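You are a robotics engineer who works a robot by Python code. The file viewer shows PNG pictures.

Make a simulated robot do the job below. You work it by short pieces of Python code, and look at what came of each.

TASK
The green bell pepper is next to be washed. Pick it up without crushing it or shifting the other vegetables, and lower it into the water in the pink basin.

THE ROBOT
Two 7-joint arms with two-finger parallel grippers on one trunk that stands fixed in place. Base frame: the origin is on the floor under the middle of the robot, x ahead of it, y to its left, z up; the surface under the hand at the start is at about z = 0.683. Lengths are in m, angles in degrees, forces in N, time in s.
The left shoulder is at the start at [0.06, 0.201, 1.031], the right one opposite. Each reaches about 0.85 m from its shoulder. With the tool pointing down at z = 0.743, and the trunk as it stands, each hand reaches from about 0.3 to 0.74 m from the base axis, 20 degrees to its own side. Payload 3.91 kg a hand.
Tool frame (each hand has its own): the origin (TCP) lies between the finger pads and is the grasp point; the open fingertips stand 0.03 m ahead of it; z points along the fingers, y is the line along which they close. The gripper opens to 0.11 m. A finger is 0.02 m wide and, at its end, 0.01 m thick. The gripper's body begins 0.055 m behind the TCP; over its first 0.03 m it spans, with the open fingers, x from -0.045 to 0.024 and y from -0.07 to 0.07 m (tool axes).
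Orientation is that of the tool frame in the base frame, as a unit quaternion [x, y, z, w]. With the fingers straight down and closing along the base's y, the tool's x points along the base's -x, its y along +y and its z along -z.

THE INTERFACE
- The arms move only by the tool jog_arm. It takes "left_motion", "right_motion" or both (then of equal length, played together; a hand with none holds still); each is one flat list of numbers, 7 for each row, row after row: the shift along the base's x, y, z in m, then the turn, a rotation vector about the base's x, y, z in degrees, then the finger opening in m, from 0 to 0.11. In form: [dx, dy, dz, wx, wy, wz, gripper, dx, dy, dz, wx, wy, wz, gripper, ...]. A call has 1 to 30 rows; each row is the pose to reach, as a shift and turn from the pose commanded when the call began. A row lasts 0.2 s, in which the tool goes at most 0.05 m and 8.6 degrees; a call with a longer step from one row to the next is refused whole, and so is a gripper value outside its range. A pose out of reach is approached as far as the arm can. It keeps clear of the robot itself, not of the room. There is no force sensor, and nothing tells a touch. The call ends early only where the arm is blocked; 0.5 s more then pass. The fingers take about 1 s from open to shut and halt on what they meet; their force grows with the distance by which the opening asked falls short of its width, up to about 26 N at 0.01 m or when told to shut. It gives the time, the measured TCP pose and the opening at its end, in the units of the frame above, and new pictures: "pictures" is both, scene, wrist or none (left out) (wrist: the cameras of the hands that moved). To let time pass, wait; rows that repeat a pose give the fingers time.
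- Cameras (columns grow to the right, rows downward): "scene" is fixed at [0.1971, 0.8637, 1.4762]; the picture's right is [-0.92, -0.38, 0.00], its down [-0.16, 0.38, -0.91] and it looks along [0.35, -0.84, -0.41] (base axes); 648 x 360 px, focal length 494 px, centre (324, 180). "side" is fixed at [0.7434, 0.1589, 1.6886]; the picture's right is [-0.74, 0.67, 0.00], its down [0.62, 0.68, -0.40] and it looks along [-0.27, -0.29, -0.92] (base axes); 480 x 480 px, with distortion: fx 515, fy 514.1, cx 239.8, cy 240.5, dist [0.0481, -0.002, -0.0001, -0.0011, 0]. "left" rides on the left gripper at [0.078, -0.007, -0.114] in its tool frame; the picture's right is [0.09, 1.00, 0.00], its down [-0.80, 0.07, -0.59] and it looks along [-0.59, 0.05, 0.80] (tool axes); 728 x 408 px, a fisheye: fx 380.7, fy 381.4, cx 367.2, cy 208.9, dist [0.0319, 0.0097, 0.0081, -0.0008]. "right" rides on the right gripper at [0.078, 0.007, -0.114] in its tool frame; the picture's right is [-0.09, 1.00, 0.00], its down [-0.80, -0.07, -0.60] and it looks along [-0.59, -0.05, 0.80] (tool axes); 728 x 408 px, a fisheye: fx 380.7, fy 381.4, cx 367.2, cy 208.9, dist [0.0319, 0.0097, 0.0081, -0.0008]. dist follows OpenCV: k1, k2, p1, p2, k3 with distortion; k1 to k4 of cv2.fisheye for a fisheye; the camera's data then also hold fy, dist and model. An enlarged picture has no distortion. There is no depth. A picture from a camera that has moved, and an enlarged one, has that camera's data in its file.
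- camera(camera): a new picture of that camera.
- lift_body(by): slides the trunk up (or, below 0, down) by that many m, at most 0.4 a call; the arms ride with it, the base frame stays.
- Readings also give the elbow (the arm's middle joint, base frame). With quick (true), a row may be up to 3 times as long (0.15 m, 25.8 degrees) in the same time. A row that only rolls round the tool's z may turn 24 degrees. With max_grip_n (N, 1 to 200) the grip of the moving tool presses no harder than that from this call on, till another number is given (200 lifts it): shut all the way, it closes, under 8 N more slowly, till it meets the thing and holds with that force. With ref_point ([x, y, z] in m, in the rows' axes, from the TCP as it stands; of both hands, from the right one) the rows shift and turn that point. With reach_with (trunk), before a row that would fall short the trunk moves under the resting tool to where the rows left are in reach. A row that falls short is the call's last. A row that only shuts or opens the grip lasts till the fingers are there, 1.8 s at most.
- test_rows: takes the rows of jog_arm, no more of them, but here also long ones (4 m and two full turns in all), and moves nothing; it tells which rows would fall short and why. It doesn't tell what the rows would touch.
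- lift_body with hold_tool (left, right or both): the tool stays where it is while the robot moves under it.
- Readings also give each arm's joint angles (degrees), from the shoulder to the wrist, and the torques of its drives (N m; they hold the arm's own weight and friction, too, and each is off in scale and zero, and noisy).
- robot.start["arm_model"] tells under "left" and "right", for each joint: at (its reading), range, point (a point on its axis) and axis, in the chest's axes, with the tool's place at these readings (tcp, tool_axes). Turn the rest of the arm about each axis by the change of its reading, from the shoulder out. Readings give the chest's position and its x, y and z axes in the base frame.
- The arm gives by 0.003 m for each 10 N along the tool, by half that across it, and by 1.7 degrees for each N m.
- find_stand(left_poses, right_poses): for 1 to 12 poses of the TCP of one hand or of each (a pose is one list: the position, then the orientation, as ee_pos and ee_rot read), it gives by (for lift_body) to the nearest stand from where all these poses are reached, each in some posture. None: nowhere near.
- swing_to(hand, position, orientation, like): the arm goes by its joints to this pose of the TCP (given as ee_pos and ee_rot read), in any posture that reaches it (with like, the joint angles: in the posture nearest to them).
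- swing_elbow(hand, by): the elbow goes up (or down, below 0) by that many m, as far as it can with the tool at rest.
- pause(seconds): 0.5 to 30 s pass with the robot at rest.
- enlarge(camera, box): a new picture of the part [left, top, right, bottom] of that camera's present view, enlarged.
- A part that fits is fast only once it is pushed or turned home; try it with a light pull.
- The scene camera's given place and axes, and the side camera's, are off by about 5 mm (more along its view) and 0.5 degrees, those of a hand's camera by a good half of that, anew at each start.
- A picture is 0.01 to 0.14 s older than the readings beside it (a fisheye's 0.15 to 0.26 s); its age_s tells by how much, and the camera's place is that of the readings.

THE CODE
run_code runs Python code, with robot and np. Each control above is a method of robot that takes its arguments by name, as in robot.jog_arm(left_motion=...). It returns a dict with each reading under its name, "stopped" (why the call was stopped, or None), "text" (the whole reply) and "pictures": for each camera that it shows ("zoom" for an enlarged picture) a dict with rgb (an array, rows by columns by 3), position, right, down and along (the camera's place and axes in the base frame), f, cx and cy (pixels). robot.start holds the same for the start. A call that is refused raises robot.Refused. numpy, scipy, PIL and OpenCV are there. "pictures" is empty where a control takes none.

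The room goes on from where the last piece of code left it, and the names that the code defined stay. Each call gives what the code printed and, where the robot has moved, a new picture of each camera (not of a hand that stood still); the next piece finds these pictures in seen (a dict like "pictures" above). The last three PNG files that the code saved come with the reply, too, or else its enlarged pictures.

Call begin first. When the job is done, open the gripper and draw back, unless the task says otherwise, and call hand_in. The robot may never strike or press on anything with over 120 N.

Request:
begin()

```text
The code runs in /workdir/runs/start0.
time: 0.0
left_ee_pos: [0.4588, 0.1684, 1.1076]
left_ee_rot: [0.0, 1.0, 0.0, 0.0]
left_width: 0.1099
left_joint angles: [-18.0, 19.3, -0.2, 82.8, -19.1, 84.6, 20.7]
left_joint torques: [-3.62, -9.48, 2.52, -5.42, 0.01, 0.01, -0.04]
left_elbow: [0.1656, 0.2786, 1.34]
right_ee_pos: [0.4371, -0.2672, 1.1305]
right_ee_rot: [0.0, 1.0, 0.0, -0.002]
right_width: 0.11
right_joint angles: [-14.6, 11.5, -9.8, 82.5, -18.0, 88.0, 5.9]
right_joint torques: [-2.45, -8.45, 1.79, -6.8, 0.04, -0.02, 0.06]
right_elbow: [0.1241, -0.2974, 1.3475]
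trunk travel left (down, up): [-0.475, 0.115]
chest position: [0.0023, -0.0011, 1.0308]
chest axes: [[1.0, 0.0, -0.0017], [0.0, 1.0, 0.0002], [0.0017, -0.0002, 1.0]]
at 0 s; pictures: scene, right, left, side
```

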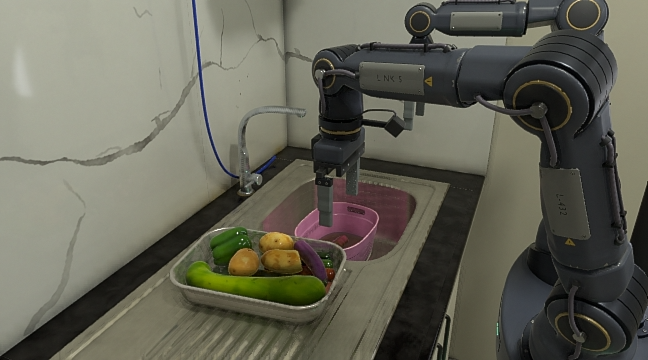

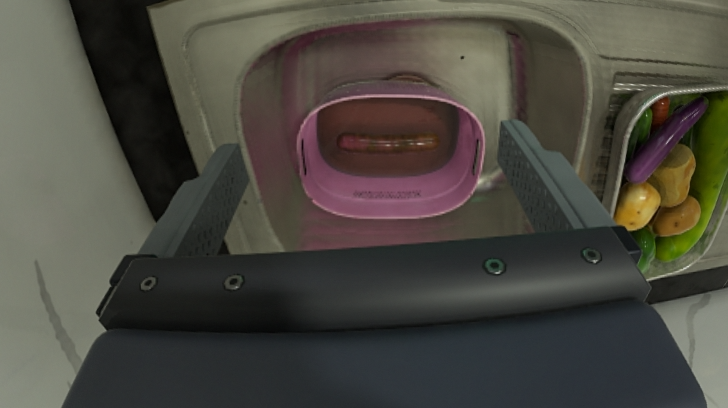

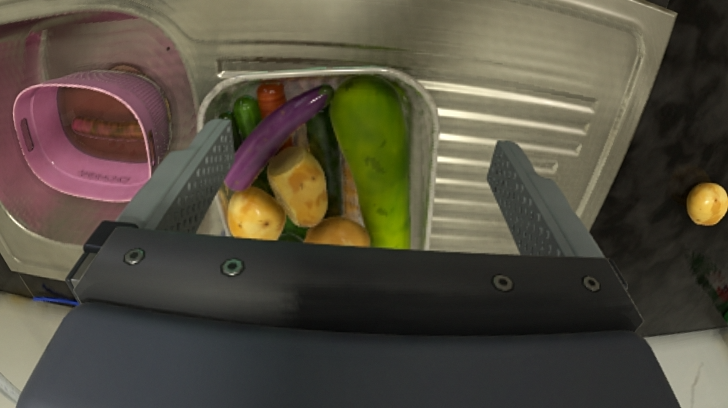

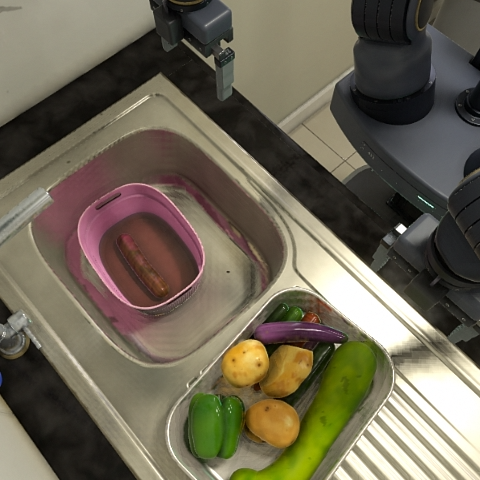

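```python
print(robot.start.keys())
for k,v in robot.start['pictures'].items():
    print(k,{a:b for a,b in v.items() if a!='rgb'})
print(robot.start['arm_model'])
from PIL import Image
z1=robot.enlarge(camera='side',box=[160,330,310,480])
z2=robot.enlarge(camera='scene',box=[165,200,355,330])
z3=robot.enlarge(camera='side',box=[50,160,230,340])
print(z1['text'])
print({a:b for a,b in z1['pictures']['zoom'].items() if a!='rgb'})
```

```text
dict_keys(['stopped', 'text', 'time', 'left_ee_pos', 'left_ee_rot', 'left_width', 'left_joint angles', 'left_joint torques', 'left_elbow', 'right_ee_pos', 'right_ee_rot', 'right_width', 'right_joint angles', 'right_joint torques', 'right_elbow', 'trunk travel left (down, up)', 'chest position', 'chest axes', 'pictures', 'arm_model'])
scene {'position': array([0.1971, 0.8637, 1.4762]), 'right': array([-0.9245, -0.3811,  0.    ]), 'down': array([-0.158 ,  0.3833, -0.91  ]), 'along': array([ 0.3468, -0.8413, -0.4146]), 'f': 494.5, 'cx': 324.0, 'cy': 180.0, 'age_s': 0.077}
right {'position': array([ 0.3595, -0.2581,  1.2457]), 'right': array([0.0882, 0.9961, 0.0017]), 'down': array([ 0.8016, -0.072 ,  0.5935]), 'along': array([ 0.5912, -0.051 , -0.8049]), 'f': 380.7, 'cx': 367.2, 'cy': 208.9, 'fy': 381.4, 'dist': array([ 0.0319,  0.0097,  0.0081, -0.0008]), 'model': 'fisheye', 'age_s': 0.205}
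left {'position': array([0.3813, 0.16  , 1.2205]), 'right': array([-8.820e-02,  9.961e-01,  4.000e-04]), 'down': array([0.801 , 0.0707, 0.5945]), 'along': array([ 0.5921,  0.0527, -0.8041]), 'f': 380.7, 'cx': 367.2, 'cy': 208.9, 'fy': 381.4, 'dist': array([ 0.0319,  0.0097,  0.0081, -0.0008]), 'model': 'fisheye', 'age_s': 0.224}
side {'position': array([0.7434, 0.1589, 1.6886]), 'right': array([-0.7411,  0.6714,  0.    ]), 'down': array([ 0.6166,  0.6805, -0.3959]), 'along': array([-0.2658, -0.2934, -0.9183]), 'f': 515.0, 'cx': 239.8, 'cy': 240.5, 'fy': 514.1, 'dist': array([ 0.0481, -0.002 , -0.0001, -0.0011,  0.    ]), 'model': 'radial', 'age_s': 0.095}
{'left': {'at': [-17.97, 19.29, -0.21, 82.78, -19.09, 84.55, 20.7], 'range': [[-129.0, 129.0], [-84.0, 118.0], [-147.0, 147.0], [2.0, 152.0], [-164.0, 164.0], [-115.0, 115.0], [-172.0, 172.0]], 'point': [[0.0585, 0.1464, -0.1509], [0.0583, 0.2016, 0.0003], [0.09, 0.2247, 0.0938], [0.164, 0.2787, 0.3119], [0.257, 0.2436, 0.3027], [0.4546, 0.1689, 0.2831], [0.4548, 0.1689, 0.2131]], 'axis': [[-0.0016, 0.3431, 0.9393], [0.3091, 0.8935, -0.3258], [-0.3126, -0.2281, -0.9221], [0.3058, 0.8949, -0.3251], [-0.9315, 0.3519, 0.0924], [0.3535, 0.9355, 0.0006], [-0.0026, 0.0003, 1.0]], 'slides': [False, False, False, False, False, False, False], 'tcp': [0.4551, 0.1689, 0.0781], 'tool_axes': [[-1.0, 0.0, -0.0026], [0.0, 1.0, -0.0003], [0.0026, -0.0003, -1.0]]}, 'right': {'at': [-14.58, 11.5, -9.82, 82.54, -18.03, 87.97, 5.86], 'range': [[-129.0, 129.0], [-84.0, 118.0], [-147.0, 147.0], [2.0, 152.0], [-164.0, 164.0], [-115.0, 115.0], [-172.0, 172.0]], 'point': [[0.0585, -0.146, -0.1508], [0.0583, -0.2012, 0.0004], [0.0777, -0.2305, 0.0955], [0.123, -0.2988, 0.3174], [0.2222, -0.2886, 0.3141], [0.4332, -0.267, 0.3071], [0.4334, -0.267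, 0.2371]], 'axis': [[0.0016, 0.3427, -0.9395], [-0.2522, 0.9092, 0.3313], [0.1914, -0.2887, 0.9381], [-0.0868, 0.947, 0.3092], [0.9943, 0.102, -0.0331], [-0.102, 0.9948, -0.0002], [0.0024, 0.0, -1.0]], 'slides': [False, False, False, False, False, False, False], 'tcp': [0.4337, -0.267, 0.1021], 'tool_axes': [[-1.0, 0.0, -0.0024], [0.0, 1.0, 0.0], [0.0024, 0.0, -1.0]]}}
3.21 times; it has an f, cx and cy of its own
{'position': array([0.7434, 0.1589, 1.6886]), 'right': array([-0.7411,  0.6714,  0.    ]), 'down': array([ 0.6166,  0.6805, -0.3959]), 'along': array([-0.2658, -0.2934, -0.9183]), 'f': 1651.5, 'cx': 255.1, 'cy': -284.3, 'age_s': 0.095}
at 0 s; pictures: 002_zoom.png, 003_zoom.png, 004_zoom.png
```

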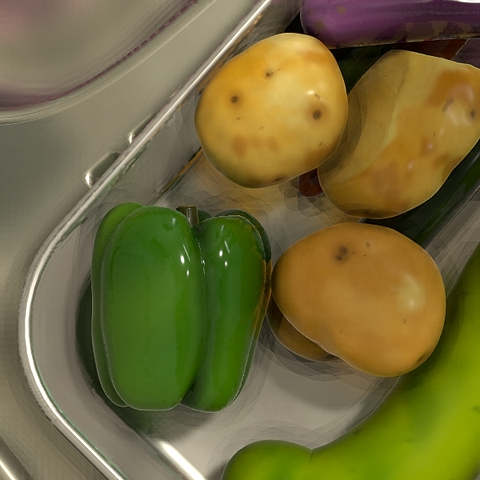

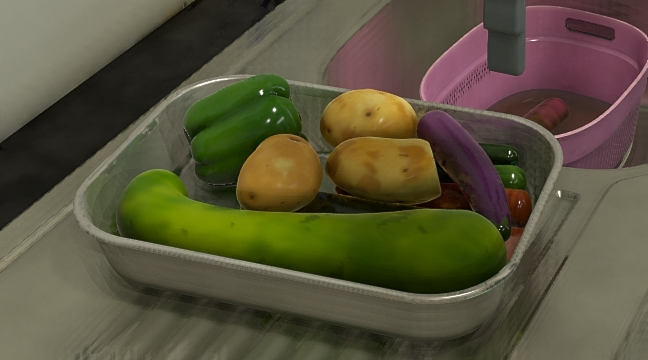

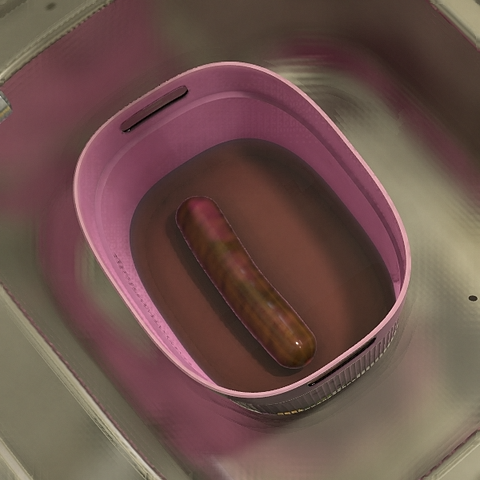

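```python
import cv2
from scipy.spatial.transform import Rotation as Rot
def ray(p,u,v):
    f=p['f']; fy=p.get('fy',f); m=p.get('model')
    K=np.array([[f,0,p['cx']],[0,fy,p['cy']],[0,0,1.]])
    pt=np.array([[[u,v]]],float)
    if m=='fisheye': x,y=cv2.fisheye.undistortPoints(pt,K,np.array(p['dist'],float))[0,0]
    elif m=='radial': x,y=cv2.undistortPoints(pt,K,np.array(p['dist'],float))[0,0]
    else: x,y=(u-p['cx'])/f,(v-p['cy'])/fy
    d=np.array(p['along'])+x*np.array(p['right'])+y*np.array(p['down'])
    return np.array(p['position']),d/np.linalg.norm(d)
def proj(p,P):
    P=np.atleast_2d(np.array(P,float))-p['position']
    c=np.stack([P@p['right'],P@p['down'],P@p['along']],1)
    f=p['f']; fy=p.get('fy',f); m=p.get('model')
    K=np.array([[f,0,p['cx']],[0,fy,p['cy']],[0,0,1.]])
    if m=='fisheye': return cv2.fisheye.projectPoints(c[None],np.zeros(3),np.zeros(3),K,np.array(p['dist'],float))[0][0]
    if m=='radial': return cv2.projectPoints(c,np.zeros(3),np.zeros(3),K,np.array(p['dist'],float))[0][:,0]
    return np.stack([c[:,0]/c[:,2]*f+p['cx'],c[:,1]/c[:,2]*fy+p['cy']],1)
def tri(*obs):
    A=np.zeros((3,3));b=np.zeros(3);rs=[]
    for p,u,v in obs:
        o,d=ray(p,u,v);M=np.eye(3)-np.outer(d,d);A+=M;b+=M@o;rs.append((o,M))
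    X=np.linalg.solve(A,b)
    return X.round(4),[round(float(np.linalg.norm(M@(X-o))),4) for o,M in rs]
def onz(p,u,v,z):
    o,d=ray(p,u,v);return (o+d*(z-o[2])/d[2]).round(4)
Z1=z1['pictures']['zoom'];Z2=z2['pictures']['zoom'];Z3=z3['pictures']['zoom']
S0=robot.start['pictures']
print('pepper',tri((Z1,180,308),(Z2,242,130)))
print('pot1',tri((Z1,272,110),(Z2,368,120)))
print('pot2',tri((Z1,358,298),(Z2,280,174)))
print('pot2 eye',tri((Z1,342,254),(Z2,297,140)))
print('basin sausage end',tri((Z3,197,212),(Z2,555,108)))
print('sausage',tri((Z3,197,212),(S0['right'],345,143)),tri((Z3,297,350),(S0['right'],432,142)))
print('handle far',tri((Z3,155,108),(Z2,590,28),(S0['right'],303,158)))
print('handle near',tri((Z3,342,362),(S0['right'],477,158)))
```

```text
pepper (array([0.7336, 0.0983, 0.9013]), [0.0021, 0.0021])
pot1 (array([0.6435, 0.0615, 0.9099]), [0.0035, 0.0035])
pot2 (array([0.6708, 0.1483, 0.9074]), [0.0034, 0.0034])
pot2 eye (array([0.6652, 0.1306, 0.9275]), [0.0033, 0.0033])
basin sausage end (array([ 0.6298, -0.3212,  0.7072]), [0.0065, 0.0065])
sausage (array([ 0.6322, -0.3198,  0.6947]), [0.0033, 0.0033]) (array([ 0.6441, -0.179 ,  0.6917]), [0.0038, 0.0038])
handle far (array([ 0.6085, -0.3715,  0.7817]), [0.007, 0.0063, 0.0041])
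handle near (array([ 0.6339, -0.1241,  0.7712]), [0.0039, 0.0039])
at 0 s; pictures: none, as the robot has not moved
```

```python
print('tap outlet',tri((S0['scene'],304,113),(S0['side'],48,195)))
print('tap base',tri((S0['scene'],247,192),(S0['side'],14,345)))
print('sink corner',tri((S0['scene'],449,183),(S0['side'],161,74),(S0['right'],148,7)))
state={'left':(np.array(robot.start['left_ee_pos']),Rot.from_quat(robot.start['left_ee_rot'])),'right':(np.array(robot.start['right_ee_pos']),Rot.from_quat(robot.start['right_ee_rot']))}
cmd={k:v for k,v in state.items()}
def rows_to(hand,wps,g,step=0.03,astep=6.0,start=None):
    p0,R0=start or cmd[hand]
    rows=[];pc,Rc=p0,R0
    for p,R in wps:
        p=np.array(p,float)
        rv=(R*Rc.inv()).as_rotvec()
        n=int(max(1,np.ceil(np.linalg.norm(p-pc)/step),np.ceil(np.degrees(np.linalg.norm(rv))/astep)))
        for i in range(1,n+1):
            t=i/n
            pi=pc+(p-pc)*t;Ri=Rot.from_rotvec(rv*t)*Rc
            rows.append(list(pi-p0)+list(np.degrees((Ri*R0.inv()).as_rotvec()))+[g])
        pc,Rc=p,R
    return rows
def flat(rows): return [float(x) for r in rows for x in r]
def show(r,hand):
    print('t',r['time'],'stopped',r['stopped'],'pos',r[hand+'_ee_pos'],'rot',r[hand+'_ee_rot'],'w',r[hand+'_width'])
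    print('  q',r[hand+'_joint angles'],'tau',r[hand+'_joint torques'],'elbow',r[hand+'_elbow'],'chest',r['chest position'])
def move(hand,wps,g,step=0.03,astep=6.0,**kw):
    rows=rows_to(hand,wps,g,step,astep)
    assert len(rows)<=30,len(rows)
    r=robot.jog_arm(**{hand+'_motion':flat(rows)},**kw)
    show(r,hand)
    if r['stopped']: 
        print(r['text'])
        cmd[hand]=(np.array(r[hand+'_ee_pos']),Rot.from_quat(r[hand+'_ee_rot']))
    else: cmd[hand]=(np.array(wps[-1][0],float),wps[-1][1])
    return r
def test(hand,wps,g=0.11,step=0.15,astep=25):
    rows=rows_to(hand,wps,g,step,astep)
    r=robot.test_rows(**{hand+'_motion':flat(rows)})
    print(r['text']);return r
RD=Rot.from_quat([0,1,0,0])
test('left',[([0.63,0.11,1.08],RD)])
r=move('left',[([0.63,0.11,1.08],RD)],0.11)
```

```text
tap outlet (array([ 0.7101, -0.2386,  1.1085]), [0.0037, 0.0037])
tap base (array([ 0.8859, -0.2158,  0.8629]), [0.0072, 0.0072])
sink corner (array([ 0.3652, -0.4889,  0.8612]), [0.0087, 0.0096, 0.0035])
every row is in reach
t 2.2 stopped None pos [0.6307, 0.109, 1.0815] rot [0.0, 1.0, 0.0, -0.001] w 0.1099
  q [-17.2, 56.8, -0.7, 28.7, -18.9, 99.9, 14.4] tau [-6.32, -18.08, 1.41, -5.1, 0.0, -0.06, -0.07] elbow [0.3316, 0.1864, 1.2333] chest [0.0014, -0.0, 1.0311]
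at 2 s; pictures: scene, left, side
```

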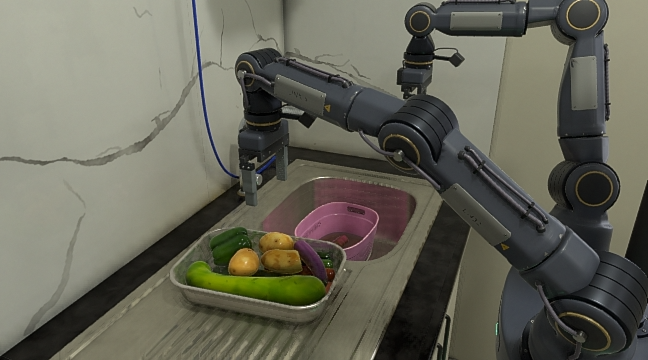

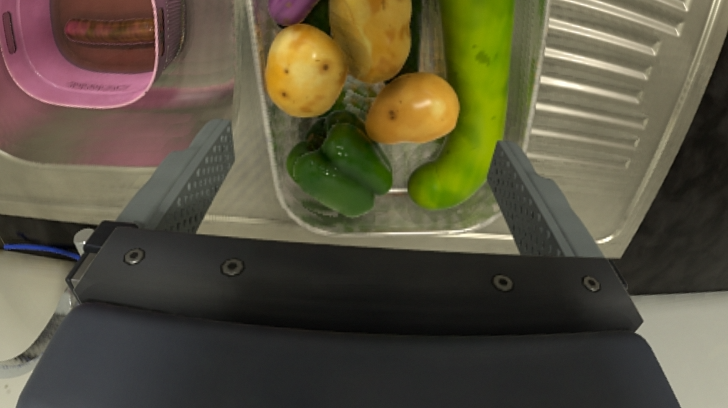

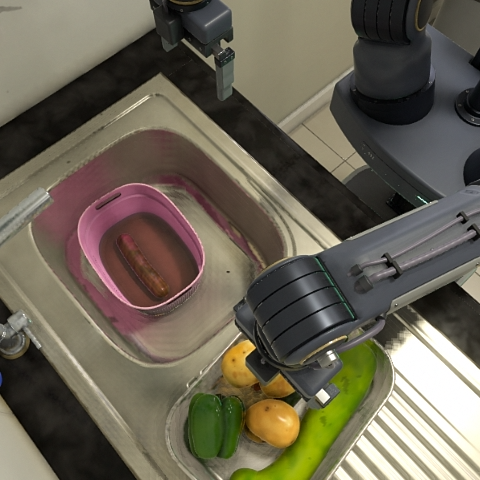

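```python
L1=seen['left']
z4=robot.enlarge(camera='left',box=[240,50,480,250]);Z4=z4['pictures']['zoom']
z5=robot.enlarge(camera='scene',box=[195,215,275,280]);Z5=z5['pictures']['zoom']
z6=robot.enlarge(camera='side',box=[165,375,265,475]);Z6=z6['pictures']['zoom']
for Z in (Z4,Z5,Z6): print(Z['rgb'].shape,{a:b for a,b in Z.items() if a!='rgb'})
```

```text
(728, 728, 3) {'position': array([0.5512, 0.1025, 1.1932]), 'right': array([-8.640e-02,  9.962e-01, -9.000e-04]), 'down': array([0.8026, 0.0701, 0.5923]), 'along': array([ 0.5902,  0.0505, -0.8057]), 'f': 1059.5, 'cx': 387.1, 'cy': 546.1, 'age_s': 0.247}
(360, 648, 3) {'position': array([0.1971, 0.8637, 1.4762]), 'right': array([-0.9245, -0.3811,  0.    ]), 'down': array([-0.158 ,  0.3833, -0.91  ]), 'along': array([ 0.3468, -0.8413, -0.4146]), 'f': 2739.0, 'cx': 816.9, 'cy': -193.8, 'age_s': 0.066}
(480, 480, 3) {'position': array([0.7434, 0.1589, 1.6886]), 'right': array([-0.7411,  0.6714,  0.    ]), 'down': array([ 0.6166,  0.6805, -0.3959]), 'along': array([-0.2658, -0.2934, -0.9183]), 'f': 2481.9, 'cx': 358.6, 'cy': -644.0, 'age_s': 0.085}
at 2 s; pictures: 008_zoom.png, 009_zoom.png, 010_zoom.png
```

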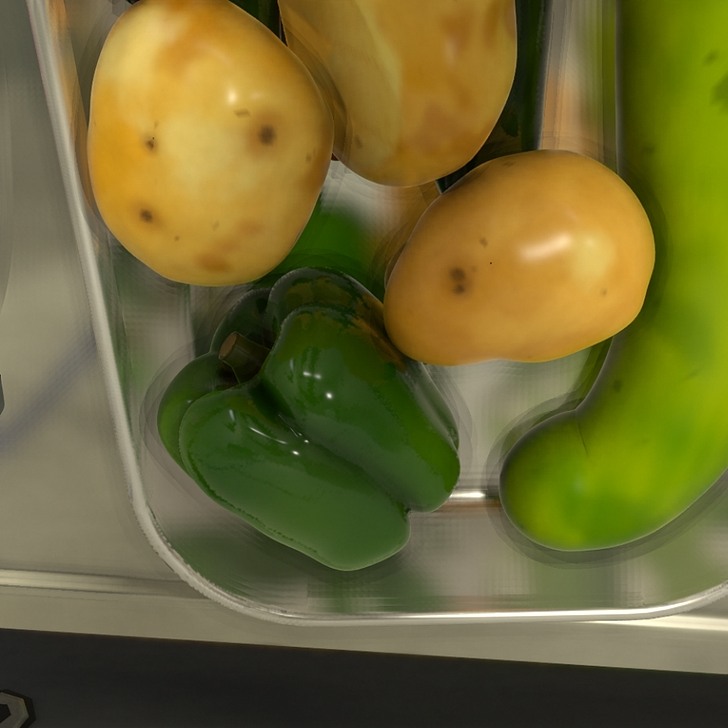

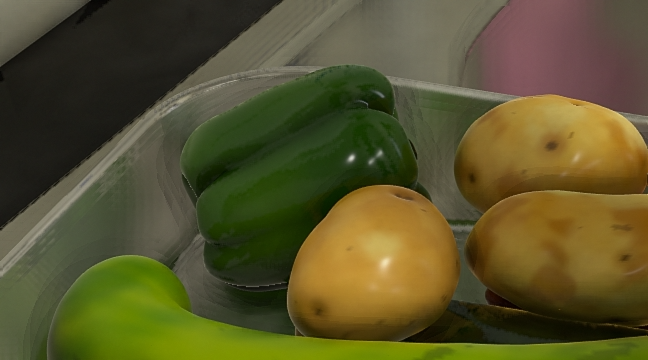

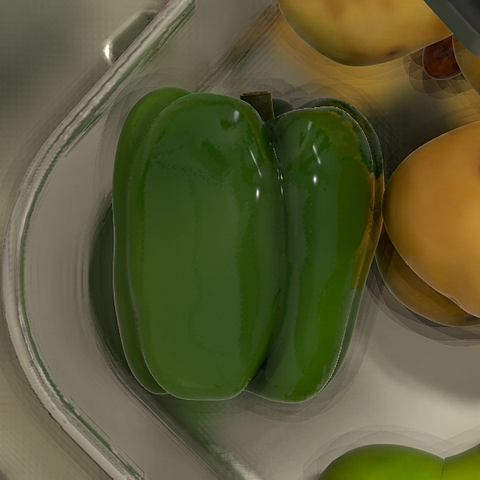

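```python
print(tri((Z4,266,134),(Z1,317,114)),tri((Z4,266,134),(Z1,317,114),(Z5,552,145)))
print(tri((Z4,152,144),(Z1,269,74)))
print(tri((Z4,146,216),(Z1,235,99)))
print('p2 eye',tri((Z4,458,279),(Z1,342,254)),tri((Z4,458,279),(Z1,342,254),(Z5,403,197)))
print('stem',tri((Z4,229,346),(Z6,256,95)))
print('notch',tri((Z4,409,511),(Z6,246,390)),tri((Z4,409,511),(Z6,246,390),(Z5,197,202)))
def topview(p,z,x0=0.60,x1=0.84,y0=-0.02,y1=0.24,s=3000):
    xs=np.arange(x1,x0,-1/s);ys=np.arange(y1,y0,-1/s)
    X,Y=np.meshgrid(xs,ys,indexing='ij')
    uv=proj(p,np.stack([X.ravel(),Y.ravel(),np.full(X.size,z)],1)).reshape(X.shape+(2,)).astype(np.float32)
    im=cv2.remap(np.ascontiguousarray(p['rgb']),uv[...,0],uv[...,1],cv2.INTER_LINEAR)
    for x in np.arange(np.ceil(x0/0.02)*0.02,x1,0.02):
        r=int((x1-x)*s);cv2.line(im,(0,r),(im.shape[1],r),(200,200,200),1);cv2.putText(im,'%.2f'%x,(2,r-2),0,0.4,(255,255,0),1)
    for y in np.arange(np.ceil(y0/0.02)*0.02,y1,0.02):
        c=int((y1-y)*s);cv2.line(im,(c,0),(c,im.shape[0]),(200,200,200),1);cv2.putText(im,'%.2f'%y,(c+2,12),0,0.4,(255,255,0),1)
    return im
Image.fromarray(topview(Z1,0.905)).save('t1.png')
Image.fromarray(topview(Z4,0.905)).save('t2.png')
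```

```text
(array([0.6314, 0.0778, 0.9046]), [0.0006, 0.0006]) (array([0.6299, 0.0791, 0.9268]), [0.0045, 0.0048, 0.0025])
(array([0.6357, 0.0489, 0.9077]), [0.001, 0.001])
(array([0.6553, 0.0465, 0.907 ]), [0.0012, 0.0012])
p2 eye (array([0.6658, 0.1321, 0.9068]), [0.0003, 0.0003]) (array([0.6637, 0.1309, 0.9256]), [0.005, 0.0044, 0.0028])
stem (array([0.7033, 0.0659, 0.884 ]), [0.0009, 0.0009])
notch (array([0.7618, 0.1286, 0.8837]), [0.0003, 0.0003]) (array([0.7583, 0.1277, 0.8978]), [0.0049, 0.0036, 0.0033])
at 2 s; pictures: t1.png, t2.png
```

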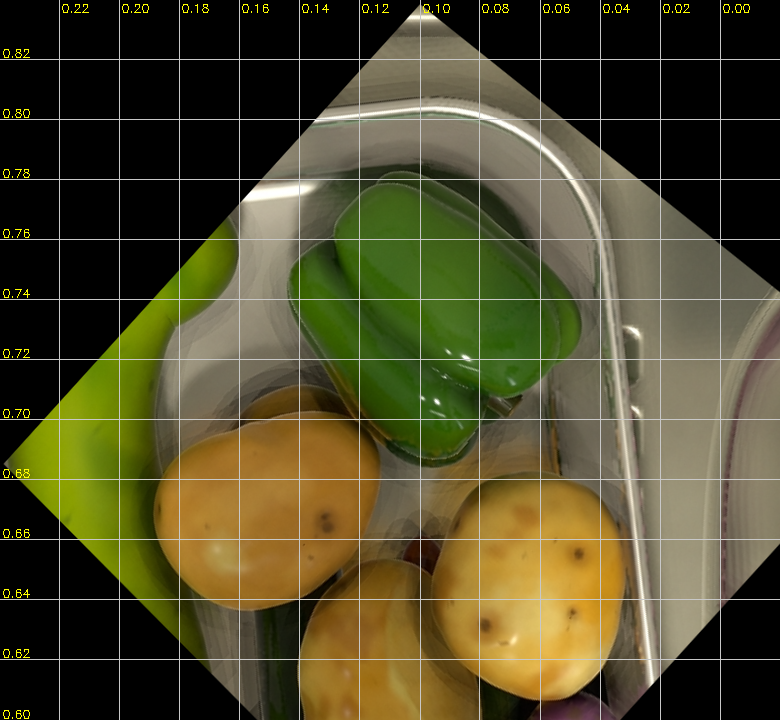

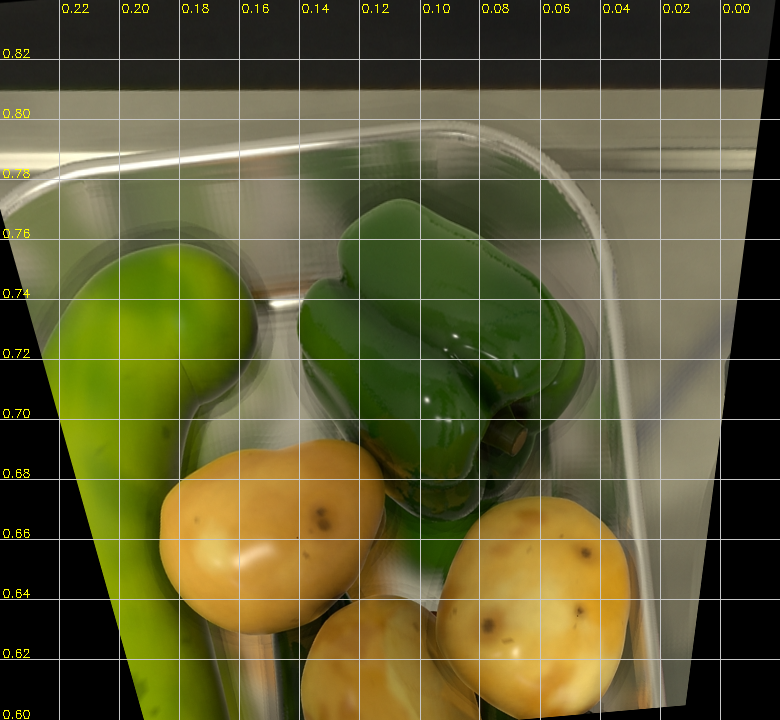

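```python
def ori(yaw,tilt=0,tdir=0):
    # yaw about z, then lean the fingers by tilt toward the azimuth tdir
    a=np.radians(tdir);ax=np.array([np.sin(a),-np.cos(a),0])
    return Rot.from_rotvec(ax*np.radians(tilt))*Rot.from_euler('z',yaw,degrees=True)*RD
print(ori(43,14,0).as_matrix().round(3))
def look_at(cam,P,half=110):
    p=robot.camera(camera=cam)['pictures'][cam]
    u,v=proj(p,P)[0]
    H,W=p['rgb'].shape[:2]
    l=int(np.clip(u-half,0,W-2*half));t=int(np.clip(v-half,0,H-2*half))
    return p,robot.enlarge(camera=cam,box=[l,t,l+2*half,t+2*half])['pictures']['zoom']
PC=[0.70,0.105,0.90]
views=[(L1,Z4)]
for p,R in [([0.63,0.22,1.06],ori(-25)),([0.64,0.0,1.06],ori(45)),([0.69,0.07,1.07],ori(43,12,-10))]:
    test('left',[(p,R)])
    r=move('left',[(p,R)],0.11)
    robot.pause(seconds=0.5)
    views.append(look_at('left',PC))
```

```text
[[-0.71  -0.662  0.242]
 [-0.682  0.731  0.   ]
 [-0.177 -0.165 -0.97 ]]
every row is in reach
t 3.7 stopped None pos [0.6279, 0.22, 1.0598] rot [0.217, 0.976, 0.002, 0.001] w 0.1099
  q [-5.8, 49.4, 1.9, 39.1, -21.6, 93.6, -19.1] tau [-6.55, -17.02, 1.56, -5.18, -0.09, -0.03, -0.04] elbow [0.3169, 0.2536, 1.2474] chest [0.0014, 0.0003, 1.0311]
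left hand would fall short: row 3 (row 3: joint 4 at its end (1 is at the shoulder); short by 0.011 m and 3.0 degrees; the last pose is in reach with the trunk moved by 0.05 m; with reach_with the robot looks for a place from which the rows are in reach)
t 7.0 stopped None pos [0.6375, 0.0098, 1.0592] rot [-0.356, 0.935, -0.002, 0.0] w 0.1099
  q [-24.4, 74.9, -6.8, 2.5, -12.7, 109.7, 60.3] tau [-6.25, -22.41, 0.5, -4.62, 0.03, -0.04, -0.08] elbow [0.3606, 0.1028, 1.1599] chest [0.0012, -0.0001, 1.0312]
every row is in reach
t 8.6 stopped None pos [0.6883, 0.0799, 1.0693] rot [-0.337, 0.936, -0.053, 0.09] w 0.1099
  q [-19.2, 63.6, -7.4, 19.7, -13.6, 90.0, 53.0] tau [-7.1, -19.77, 0.54, -5.47, -0.08, -0.31, -0.03] elbow [0.3438, 0.1588, 1.2076] chest [0.0014, -0.0002, 1.0312]
at 9 s; pictures: scene, left, side, 015_zoom.png, 020_zoom.png, 025_zoom.png
```

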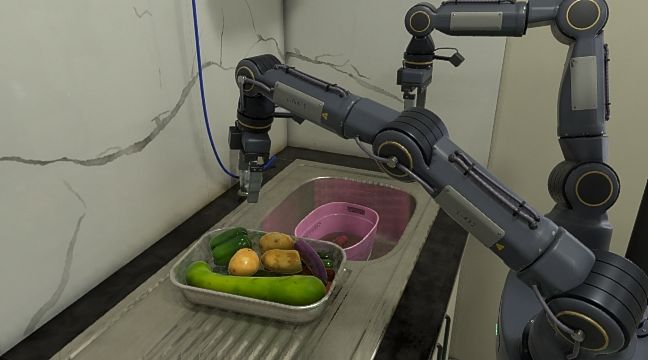

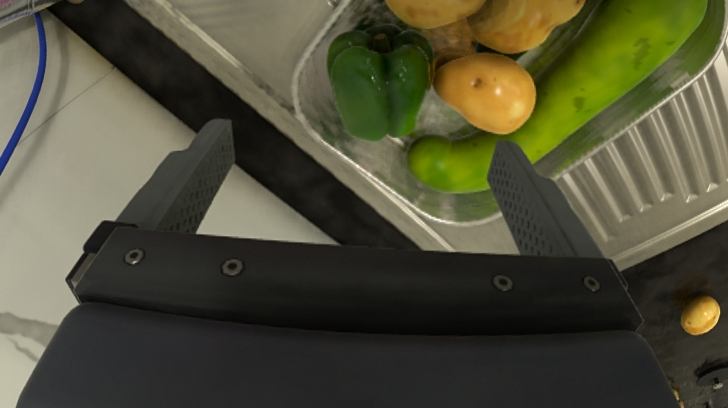

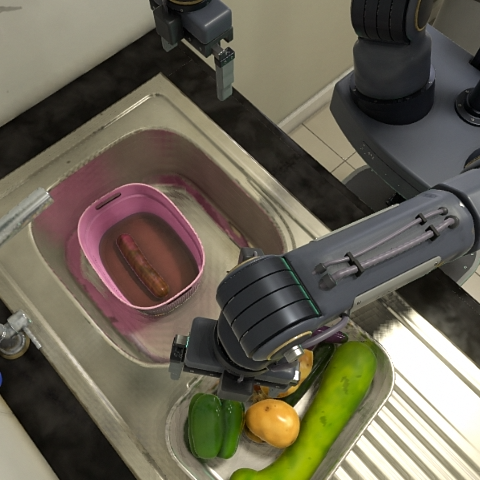

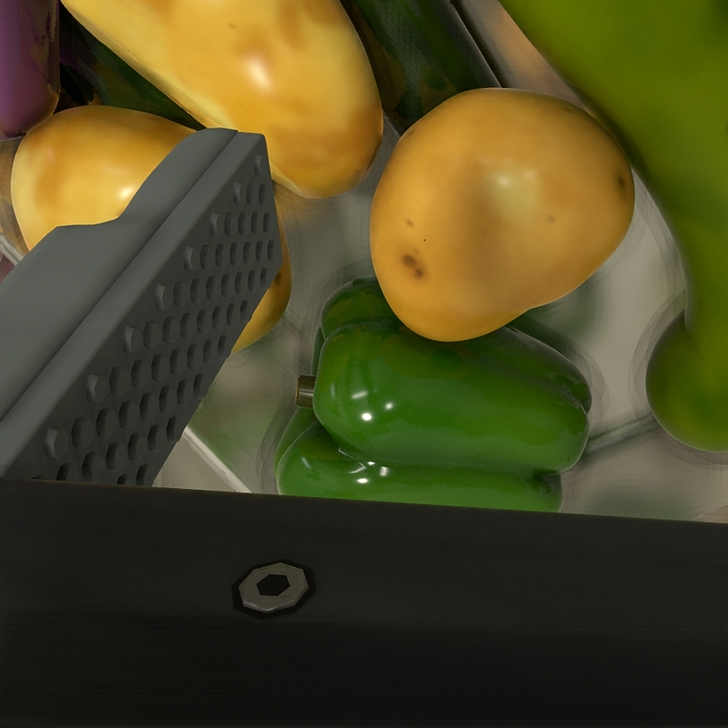

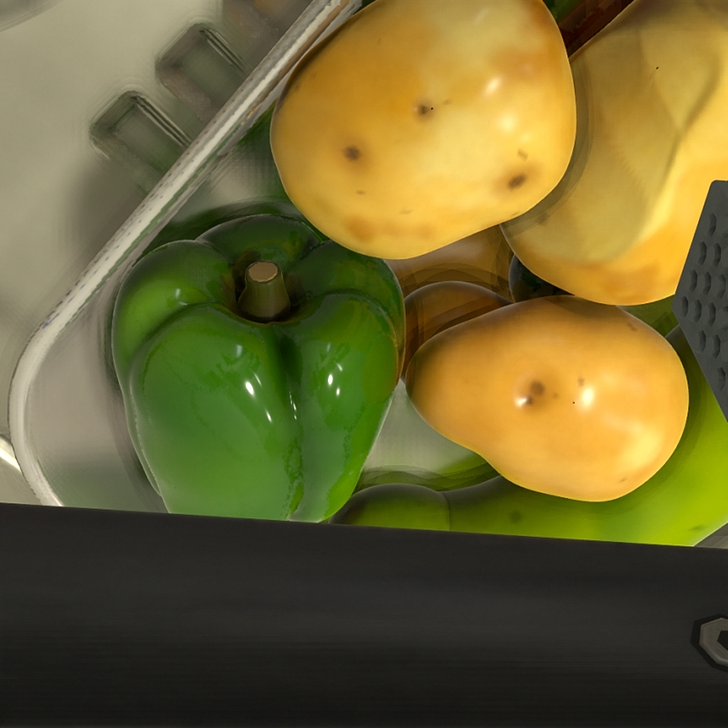

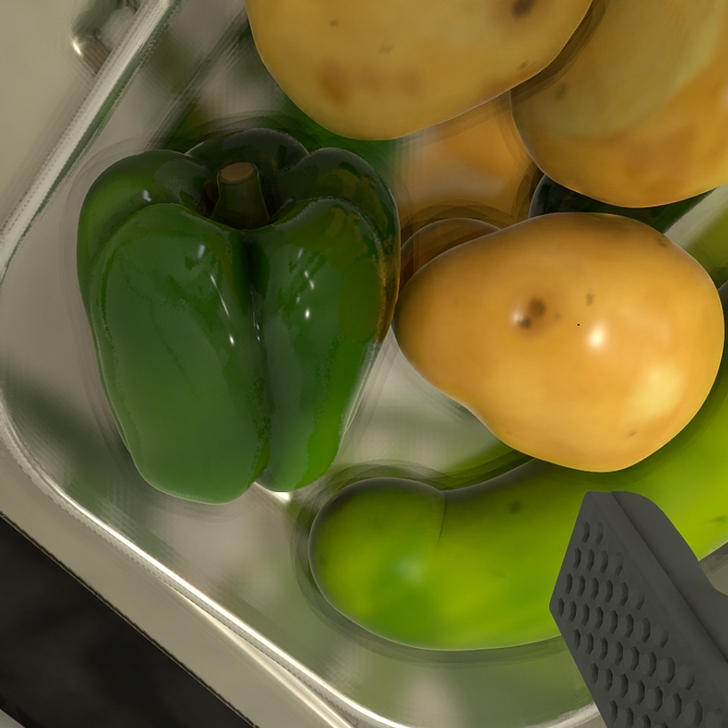

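```python
def sync(hand,r): cmd[hand]=(np.array(r[hand+'_ee_pos']),Rot.from_quat(r[hand+'_ee_rot']))
sync('left',r)
V0,V1,V2,V3=[v[1] for v in views]
F={'dot':[(V0,491,262),(V1,425,240),(V2,574,402),(V3,578,324)],
'p2small':[(V0,484,242),(V1,409,222),(V2,582,382),(V3,590,299)],
'p2small2':[(V0,604,291),(V1,551,218),(V3,632,433)],
'p1eyeA':[(V0,266,134),(V2,517,181),(V3,523,6)],
'p1eyeB':[(V0,152,144),(V2,425,109)],
'p1eyeC':[(V0,146,216),(V2,352,152)],
'stem':[(V0,229,346),(V1,298,391),(V2,262,271),(V3,237,172)],
'notch':[(V0,409,511),(V1,561,471),(V3,255,481)]}
for k,o in F.items(): print(k,tri(*o))
for k,uv in [('dot',None)]:
    pass
print(proj(Z1,tri(*F['p1eyeA'])[0]),proj(Z1,tri(*F['p1eyeC'])[0]),proj(Z6,tri(*F['stem'])[0]),proj(Z5,tri(*F['p1eyeA'])[0]))
```

```text
dot (array([0.6561, 0.14  , 0.9194]), [0.0011, 0.0006, 0.0015, 0.0008])
p2small (array([0.6513, 0.1376, 0.9172]), [0.0009, 0.0007, 0.0015, 0.0008])
p2small2 (array([0.6621, 0.1722, 0.9169]), [0.0006, 0.0002, 0.0004])
p1eyeA (array([0.6284, 0.0784, 0.9196]), [0.0012, 0.0011, 0.0008])
p1eyeB (array([0.6328, 0.0503, 0.9201]), [0.0008, 0.0008])
p1eyeC (array([0.6521, 0.0476, 0.9182]), [0.0009, 0.0009])
stem (array([0.7009, 0.0661, 0.8905]), [0.0008, 0.0006, 0.0015, 0.0011])
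notch (array([0.7574, 0.1299, 0.8914]), [0.0023, 0.0008, 0.0017])
[[322.82041737 103.96241582]] [[239.83688408  89.40559846]] [[259.47714427  85.08220762]] [[555.21453542 167.59342388]]
at 9 s; pictures: none, as the robot has not moved
```

```python
from scipy.optimize import least_squares
def adj(p,x):
    A=np.stack([p['right'],p['down'],p['along']],1)
    A2=A@Rot.from_rotvec(np.radians(x[3:6])).as_matrix()
    q=dict(p);q['position']=p['position']+A@(x[:3]/1000);q['right'],q['down'],q['along']=A2.T
    return q
Fx={k:list(v) for k,v in F.items()}
ext={'p1eyeA':[('side',Z1,317,114),('scene',Z5,552,145)],'p1eyeB':[('side',Z1,269,74)],'p1eyeC':[('side',Z1,235,99),('scene',Z5,472,178)],'stem':[('side',Z6,256,94)],'notch':[('side',Z6,246,390)]}
keys=list(F)
def res(x):
    out=list(x[:3]/3)+list(x[3:6]/0.3)+list(x[6:9]/5)+list(x[9:12]/0.5)+list(x[12:15]/5)+list(x[15:18]/0.5)
    for i,k in enumerate(keys):
        P=x[18+3*i:21+3*i];w=0.3 if k=='notch' else 1
        for p,u,v in F[k]: out+=list(w*(proj(adj(p,x[:6]),P)[0]-(u,v))/2.5)
        for c,p,u,v in ext.get(k,[]): out+=list(w*(proj(adj(p,x[6:12] if c=='side' else x[12:18]),P)[0]-(u,v))/2.5)
    return np.array(out)
x0=np.concatenate([np.zeros(18)]+[tri(*F[k])[0] for k in keys])
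s=least_squares(res,x0,x_scale=np.r_[np.ones(18),np.full(len(x0)-18,1e-3)])
XL,XSD,XSC=s.x[:6],s.x[6:12],s.x[12:18]
print(XL.round(2),XSD.round(2),XSC.round(2),np.sqrt(np.mean(s.fun[18:]**2))*2.5)
for i,k in enumerate(keys): print(k,s.x[18+3*i:21+3*i].round(4))
A0,A1,A2,A3=[adj(v,XL) for v in (V0,V1,V2,V3)]
B1=adj(Z1,XSD);B6=adj(Z6,XSD);C5=adj(Z5,XSC)
def mask(p,poly):
    m=np.zeros(p['rgb'].shape[:2],np.uint8);cv2.fillPoly(m,[np.array(poly,np.int32)],1);return m
pep=[(A0,[(158,420),(163,390),(185,365),(210,352),(220,320),(245,292),(270,288),(285,272),(310,267),(345,275),(383,302),(420,362),(445,400),(458,440),(459,480),(445,505),(425,513),(410,513),(408,543),(385,562),(345,571),(310,558),(260,528),(215,502),(185,470),(165,448)]),
(A3,[(77,230),(85,195),(110,163),(150,150),(185,153),(215,133),(260,127),(295,138),(308,151),(335,147),(370,162),(392,195),(400,240),(398,290),(388,335),(370,370),(345,430),(335,465),(305,488),(275,492),(256,483),(240,499),(210,503),(165,493),(140,475),(115,420),(95,350),(80,290)]),
(B6,[(112,200),(116,140),(128,103),(150,89),(175,87),(192,93),(240,97),(290,108),(320,98),(355,106),(375,130),(384,170),(382,225),(365,280),(350,335),(332,380),(315,398),(290,403),(265,398),(246,391),(225,399),(185,400),(150,391),(130,372),(118,320),(113,250)]),
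(C5,[(180,165),(188,135),(215,115),(270,90),(320,68),(355,65),(385,75),(395,100),(398,120),(414,145),(418,175),(432,200),(420,240),(370,275),(290,288),(255,287),(220,280),(204,262),(203,238),(196,210),(185,188)]),
(A2,[(112,340),(118,295),(140,258),(165,243),(197,238),(225,220),(270,213),(310,225),(385,258),(402,290),(405,340),(398,385),(380,430),(355,490),(330,522),(290,570),(200,570),(165,510),(135,450),(120,390)]),
(A1,[(277,480),(281,440),(298,410),(312,375),(322,315),(340,287),(370,276),(450,285),(520,314),(565,340),(588,385),(590,425),(580,460),(562,473),(562,510),(540,560),(300,560)])]
pot=[(A0,[(384,310),(388,275),(410,232),(440,192),(480,165),(520,152),(560,150),(600,163),(635,195),(654,245),(652,285),(635,320),(600,343),(560,357),(530,362),(490,359),(445,365),(410,358),(390,338)]),
(A1,[(370,215),(378,175),(398,138),(430,108),(470,90),(510,88),(555,98),(595,120),(625,155),(634,195),(628,230),(605,268),(570,293),(530,310),(490,333),(455,341),(420,335),(395,313),(376,275)]),
(A2,[(406,380),(412,355),(435,333),(475,317),(520,301),(560,295),(610,303),(650,323),(678,355),(689,400),(682,440),(655,478),(620,499),(585,501),(540,493),(505,478),(478,455),(440,435),(415,408)]),
(A3,[(394,315),(400,287),(425,263),(465,243),(510,227),(550,213),(600,212),(650,222),(695,255),(718,290),(724,335),(715,380),(690,422),(650,455),(615,471),(580,469),(540,460),(500,440),(465,405),(425,378),(403,350)]),
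(B1,[(272,285),(278,262),(300,240),(335,225),(365,223),(400,233),(428,255),(443,285),(445,320),(435,350),(415,370),(390,377),(360,371),(330,353),(300,333),(280,310)])]
def hull(sil,lo,hi,d=0.0015):
    G=np.stack(np.meshgrid(*[np.arange(a,b,d) for a,b in zip(lo,hi)],indexing='ij'),-1).reshape(-1,3)
    for p,poly in sil:
        m=cv2.dilate(mask(p,poly),np.ones((5,5),np.uint8));uv=np.round(proj(p,G)).astype(int)
        ok=(uv[:,0]>=0)&(uv[:,1]>=0)&(uv[:,0]<m.shape[1])&(uv[:,1]<m.shape[0])
        G=G[ok];uv=uv[ok];G=G[m[uv[:,1],uv[:,0]]>0]
    return G
HP=hull(pep,(0.66,0.02,0.84),(0.80,0.16,0.95));HT=hull(pot,(0.61,0.09,0.85),(0.72,0.21,0.925))
print(HP.min(0),HP.max(0),HP.mean(0));print(HT.min(0),HT.max(0),HT.mean(0))
import matplotlib;matplotlib.use('Agg');import matplotlib.pyplot as plt
fig,ax=plt.subplots(2,3,figsize=(15,10))
for a,z in zip(ax.ravel(),[0.87,0.88,0.89,0.90,0.91,0.92]):
    for H,c in((HP,'g'),(HT,'orange')):
        k=abs(H[:,2]-z)<0.0008;a.plot(H[k,1],H[k,0],'s',ms=2,c=c)
    a.set_xlim(0.2,0.02);a.set_ylim(0.62,0.80);a.set_aspect(1);a.grid();a.set_title(z)
plt.tight_layout();plt.savefig('h.png',dpi=75)
```

```text
[1.26 1.59 2.33 0.23 0.09 0.55] [ 1.93 -3.14 -1.83 -0.1  -0.02 -0.55] [-5.64  3.93  2.33  0.38  0.88  0.13] 6.358894635543181
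dot [0.6564 0.1425 0.9195]
p2small [0.6516 0.1402 0.9174]
p2small2 [0.6625 0.1745 0.9183]
p1eyeA [0.6267 0.079  0.9291]
p1eyeB [0.633  0.0532 0.9192]
p1eyeC [0.6566 0.0527 0.9039]
stem [0.7004 0.0689 0.8898]
notch [0.7574 0.1321 0.8912]
[0.678  0.0455 0.84  ] [0.774  0.143  0.9495] [0.7269141  0.09153674 0.89446636]
[0.6325 0.1155 0.85  ] [0.6985 0.192  0.925 ] [0.66730701 0.15551087 0.89042732]
Traceback (most recent call last):
  File "code8", line 46, in <module>
    import matplotlib;matplotlib.use('Agg');import matplotlib.pyplot as plt
    ^^^^^^^^^^^^^^^^^
ModuleNotFoundError: No module named 'matplotlib'
at 9 s; pictures: none, as the robot has not moved
```

```python
ext['p1eyeC']=[('side',Z1,235,99)]
s=least_squares(res,x0,x_scale=np.r_[np.ones(18),np.full(len(x0)-18,1e-3)])
XL,XSD,XSC=s.x[:6],s.x[6:12],s.x[12:18]
print(XL.round(2),XSD.round(2),XSC.round(2),np.sqrt(np.mean(s.fun[18:]**2))*2.5)
for i,k in enumerate(keys): print(k,s.x[18+3*i:21+3*i].round(4))
A0,A1,A2,A3=[adj(v,XL) for v in (V0,V1,V2,V3)]
B1=adj(Z1,XSD);B6=adj(Z6,XSD);C5=adj(Z5,XSC)
pep=[(p,q[1]) for p,q in zip((A0,A3,B6,C5,A2,A1),pep)]
pot=[(p,q[1]) for p,q in zip((A0,A1,A2,A3,B1),pot)]
HP=hull(pep,(0.66,0.02,0.84),(0.80,0.16,0.95));HT=hull(pot,(0.61,0.09,0.85),(0.72,0.21,0.925))
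print(HP.min(0),HP.max(0),HP.mean(0));print(HT.min(0),HT.max(0),HT.mean(0))
def slices(sets,zs,name):
    ims=[]
    for z in zs:
        im=np.full((400,400,3),255,np.uint8);sc=2000
        for g in np.arange(0,0.2,0.02):
            c=int(g*sc);cv2.line(im,(c,0),(c,400),(210,210,210));cv2.line(im,(0,c),(400,c),(210,210,210))
            cv2.putText(im,'%.2f'%(0.22-g),(c,10),0,0.35,(0,0,0));cv2.putText(im,'%.2f'%(0.82-g),(0,c),0,0.35,(0,0,0))
        for H,c in sets:
            for P in H[abs(H[:,2]-z)<0.00076]: cv2.circle(im,(int((0.22-P[1])*sc),int((0.82-P[0])*sc)),2,c,-1)
        cv2.putText(im,'z=%.3f'%z,(280,390),0,0.6,(255,0,0),2);ims.append(im)
    Image.fromarray(np.vstack([np.hstack(ims[:3]),np.hstack(ims[3:])])).save(name)
slices([(HP,(0,150,0)),(HT,(240,160,40))],[0.87,0.88,0.89,0.90,0.91,0.92],'h.png')
```

```text
[ 2.94  0.89  4.06  0.08 -0.27  0.32] [ 1.57 -1.26 -1.93  0.04  0.13 -0.03] [-0.19  2.25 -0.31 -0.42 -0.04 -0.04] 1.4858373819999293
dot [0.6573 0.1421 0.9191]
p2small [0.6525 0.1398 0.917 ]
p2small2 [0.6634 0.174  0.9176]
p1eyeA [0.6294 0.0813 0.9192]
p1eyeB [0.6336 0.0531 0.9196]
p1eyeC [0.6528 0.0503 0.9174]
stem [0.7008 0.0687 0.8908]
notch [0.7579 0.1314 0.8915]
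[0.6795 0.0455 0.84  ] [0.783  0.146  0.9495] [0.73109726 0.09599436 0.88607153]
[0.6325 0.1155 0.85  ] [0.7   0.192 0.925] [0.6680724  0.15499951 0.89026518]
at 9 s; pictures: h.png
```

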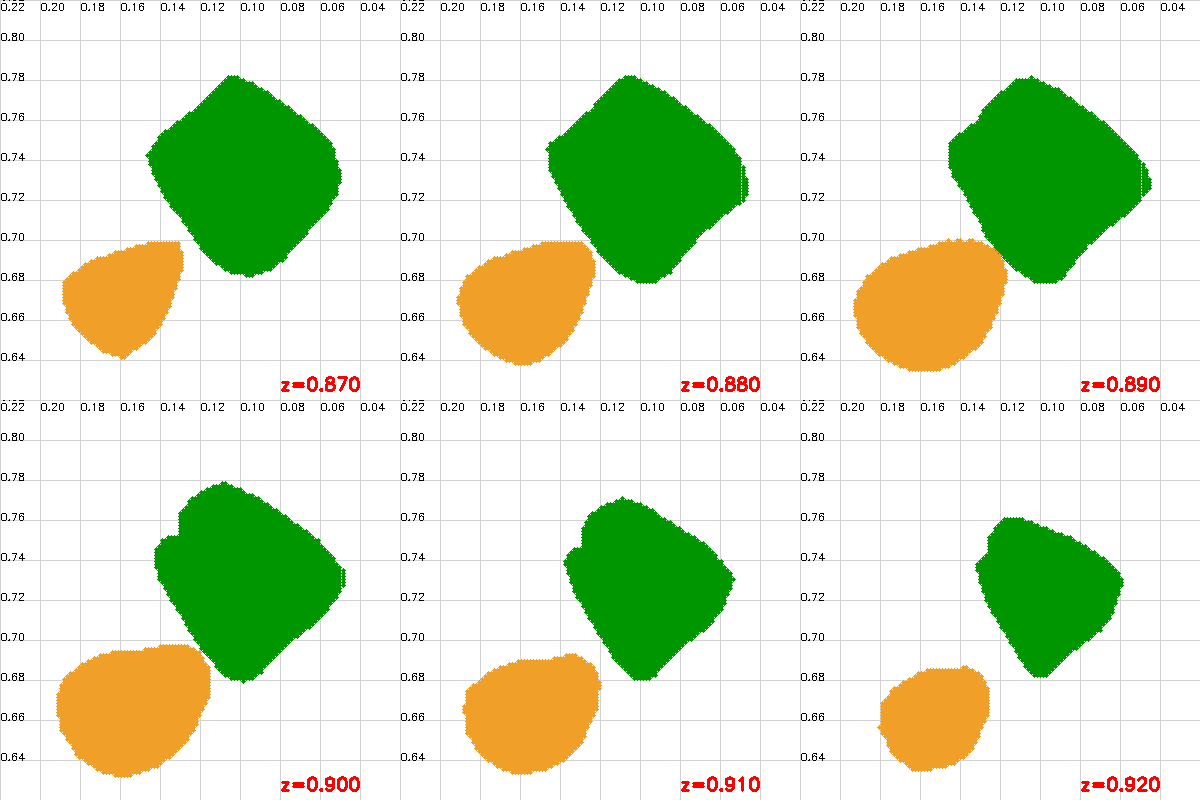

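```python
def curve_z(obs,zs):
    best=[]
    for z in zs:
        C=[np.array([onz(p,u,v,z)[:2] for u,v in pts]) for p,pts in obs]
        ref=C[0];dense=np.concatenate([np.linspace(ref[i],ref[i+1],30) for i in range(len(ref)-1)])
        e=[np.min(np.linalg.norm(c[:,None]-dense[None],axis=2),1).mean() for c in C[1:]]
        best.append((round(float(np.mean(e)),4),round(z,3)))
    return sorted(best)[:3]
rim0=[(40,20),(70,170),(100,310),(125,440),(142,515),(170,560),(215,597),(270,618),(330,621),(450,619),(600,616),(690,608)]
rimB=[(170,15),(100,90),(45,155),(20,200),(11,260),(18,330),(45,390),(85,440),(115,475)]
rim3=[(150,20),(80,130),(20,230),(0,400),(30,460),(80,512),(200,600),(330,700)]
rimC=[(20,260),(100,170),(160,105),(210,80),(290,69),(420,83),(500,96)]
print(curve_z([(A0,rim0),(B6,rimB),(A3,rim3),(C5,rimC)],np.arange(0.88,0.93,0.002)))
zr=curve_z([(A0,rim0),(B6,rimB),(A3,rim3),(C5,rimC)],np.arange(0.88,0.93,0.002))[0][1]
print(np.array([onz(B6,u,v,zr) for u,v in rimB]))
print(np.array([onz(A0,u,v,zr) for u,v in rim0]))
# basin
B3=adj(Z3,XSD);C2=adj(Z2,XSC)
brim=[(75,185),(88,145),(120,112),(170,80),(215,63),(260,68),(300,92),(345,145),(385,200),(406,245),(408,280),(392,315),(355,348),(300,383),(255,396),(215,390),(180,368),(135,315),(95,255),(78,215),(75,185)]
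brimR=[(298,145),(305,118),(335,100),(385,94),(440,98),(472,112),(484,140),(481,175),(465,203),(430,216),(385,218),(335,214),(308,195)]
brimS=[(421,92),(440,60),(475,30),(540,6),(590,12),(630,28),(640,78),(600,118),(570,133)]
print(curve_z([(B3,brim),(S0['right'],brimR),(C2,brimS)],np.arange(0.74,0.82,0.002)))
zb=curve_z([(B3,brim),(S0['right'],brimR),(C2,brimS)],np.arange(0.74,0.82,0.002))[0][1]
print(np.array([onz(B3,u,v,zb) for u,v in brim]))
zz=robot.enlarge(camera='right',box=[280,60,500,240]);ZR=zz['pictures']['zoom']
zz=robot.enlarge(camera='scene',box=[280,190,400,270]);ZS=zz['pictures']['zoom']
```

```text
[(0.0015, np.float64(0.9)), (0.0015, np.float64(0.902)), (0.002, np.float64(0.898))]
[[0.7048 0.034  0.9   ]
 [0.7354 0.0367 0.9   ]
 [0.7601 0.0401 0.9   ]
 [0.774  0.0451 0.9   ]
 [0.7868 0.0566 0.9   ]
 [0.7976 0.0732 0.9   ]
 [0.8021 0.0913 0.9   ]
 [0.802  0.1096 0.9   ]
 [0.8015 0.1226 0.9   ]]
[[0.6112 0.023  0.9   ]
 [0.6478 0.0269 0.9   ]
 [0.6878 0.0317 0.9   ]
 [0.7314 0.0361 0.9   ]
 [0.7601 0.0398 0.9   ]
 [0.7782 0.0483 0.9   ]
 [0.7934 0.0635 0.9   ]
 [0.8015 0.0829 0.9   ]
 [0.8011 0.1044 0.9   ]
 [0.7968 0.1472 0.9   ]
 [0.7911 0.2004 0.9   ]
 [0.7848 0.2315 0.9   ]]
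[(0.0043, np.float64(0.782)), (0.0043, np.float64(0.784)), (0.0046, np.float64(0.786))]
[[ 0.6924 -0.3565  0.782 ]
 [ 0.6665 -0.3768  0.782 ]
 [ 0.6329 -0.3833  0.782 ]
 [ 0.589  -0.3802  0.782 ]
 [ 0.555  -0.3691  0.782 ]
 [ 0.5324 -0.3429  0.782 ]
 [ 0.5229 -0.3066  0.782 ]
 [ 0.5261 -0.2498  0.782 ]
 [ 0.533  -0.1962  0.782 ]
 [ 0.5446 -0.1592  0.782 ]
 [ 0.5609 -0.138   0.782 ]
 [ 0.5862 -0.1257  0.782 ]
 [ 0.6208 -0.1245  0.782 ]
 [ 0.6647 -0.1305  0.782 ]
 [ 0.6932 -0.1439  0.782 ]
 [ 0.7108 -0.1656  0.782 ]
 [ 0.7191 -0.1942  0.782 ]
 [ 0.7192 -0.2462  0.782 ]
 [ 0.7136 -0.3019  0.782 ]
 [ 0.7046 -0.3355  0.782 ]
 [ 0.6924 -0.3565  0.782 ]]
at 9 s; pictures: 027_zoom.png, 028_zoom.png
```

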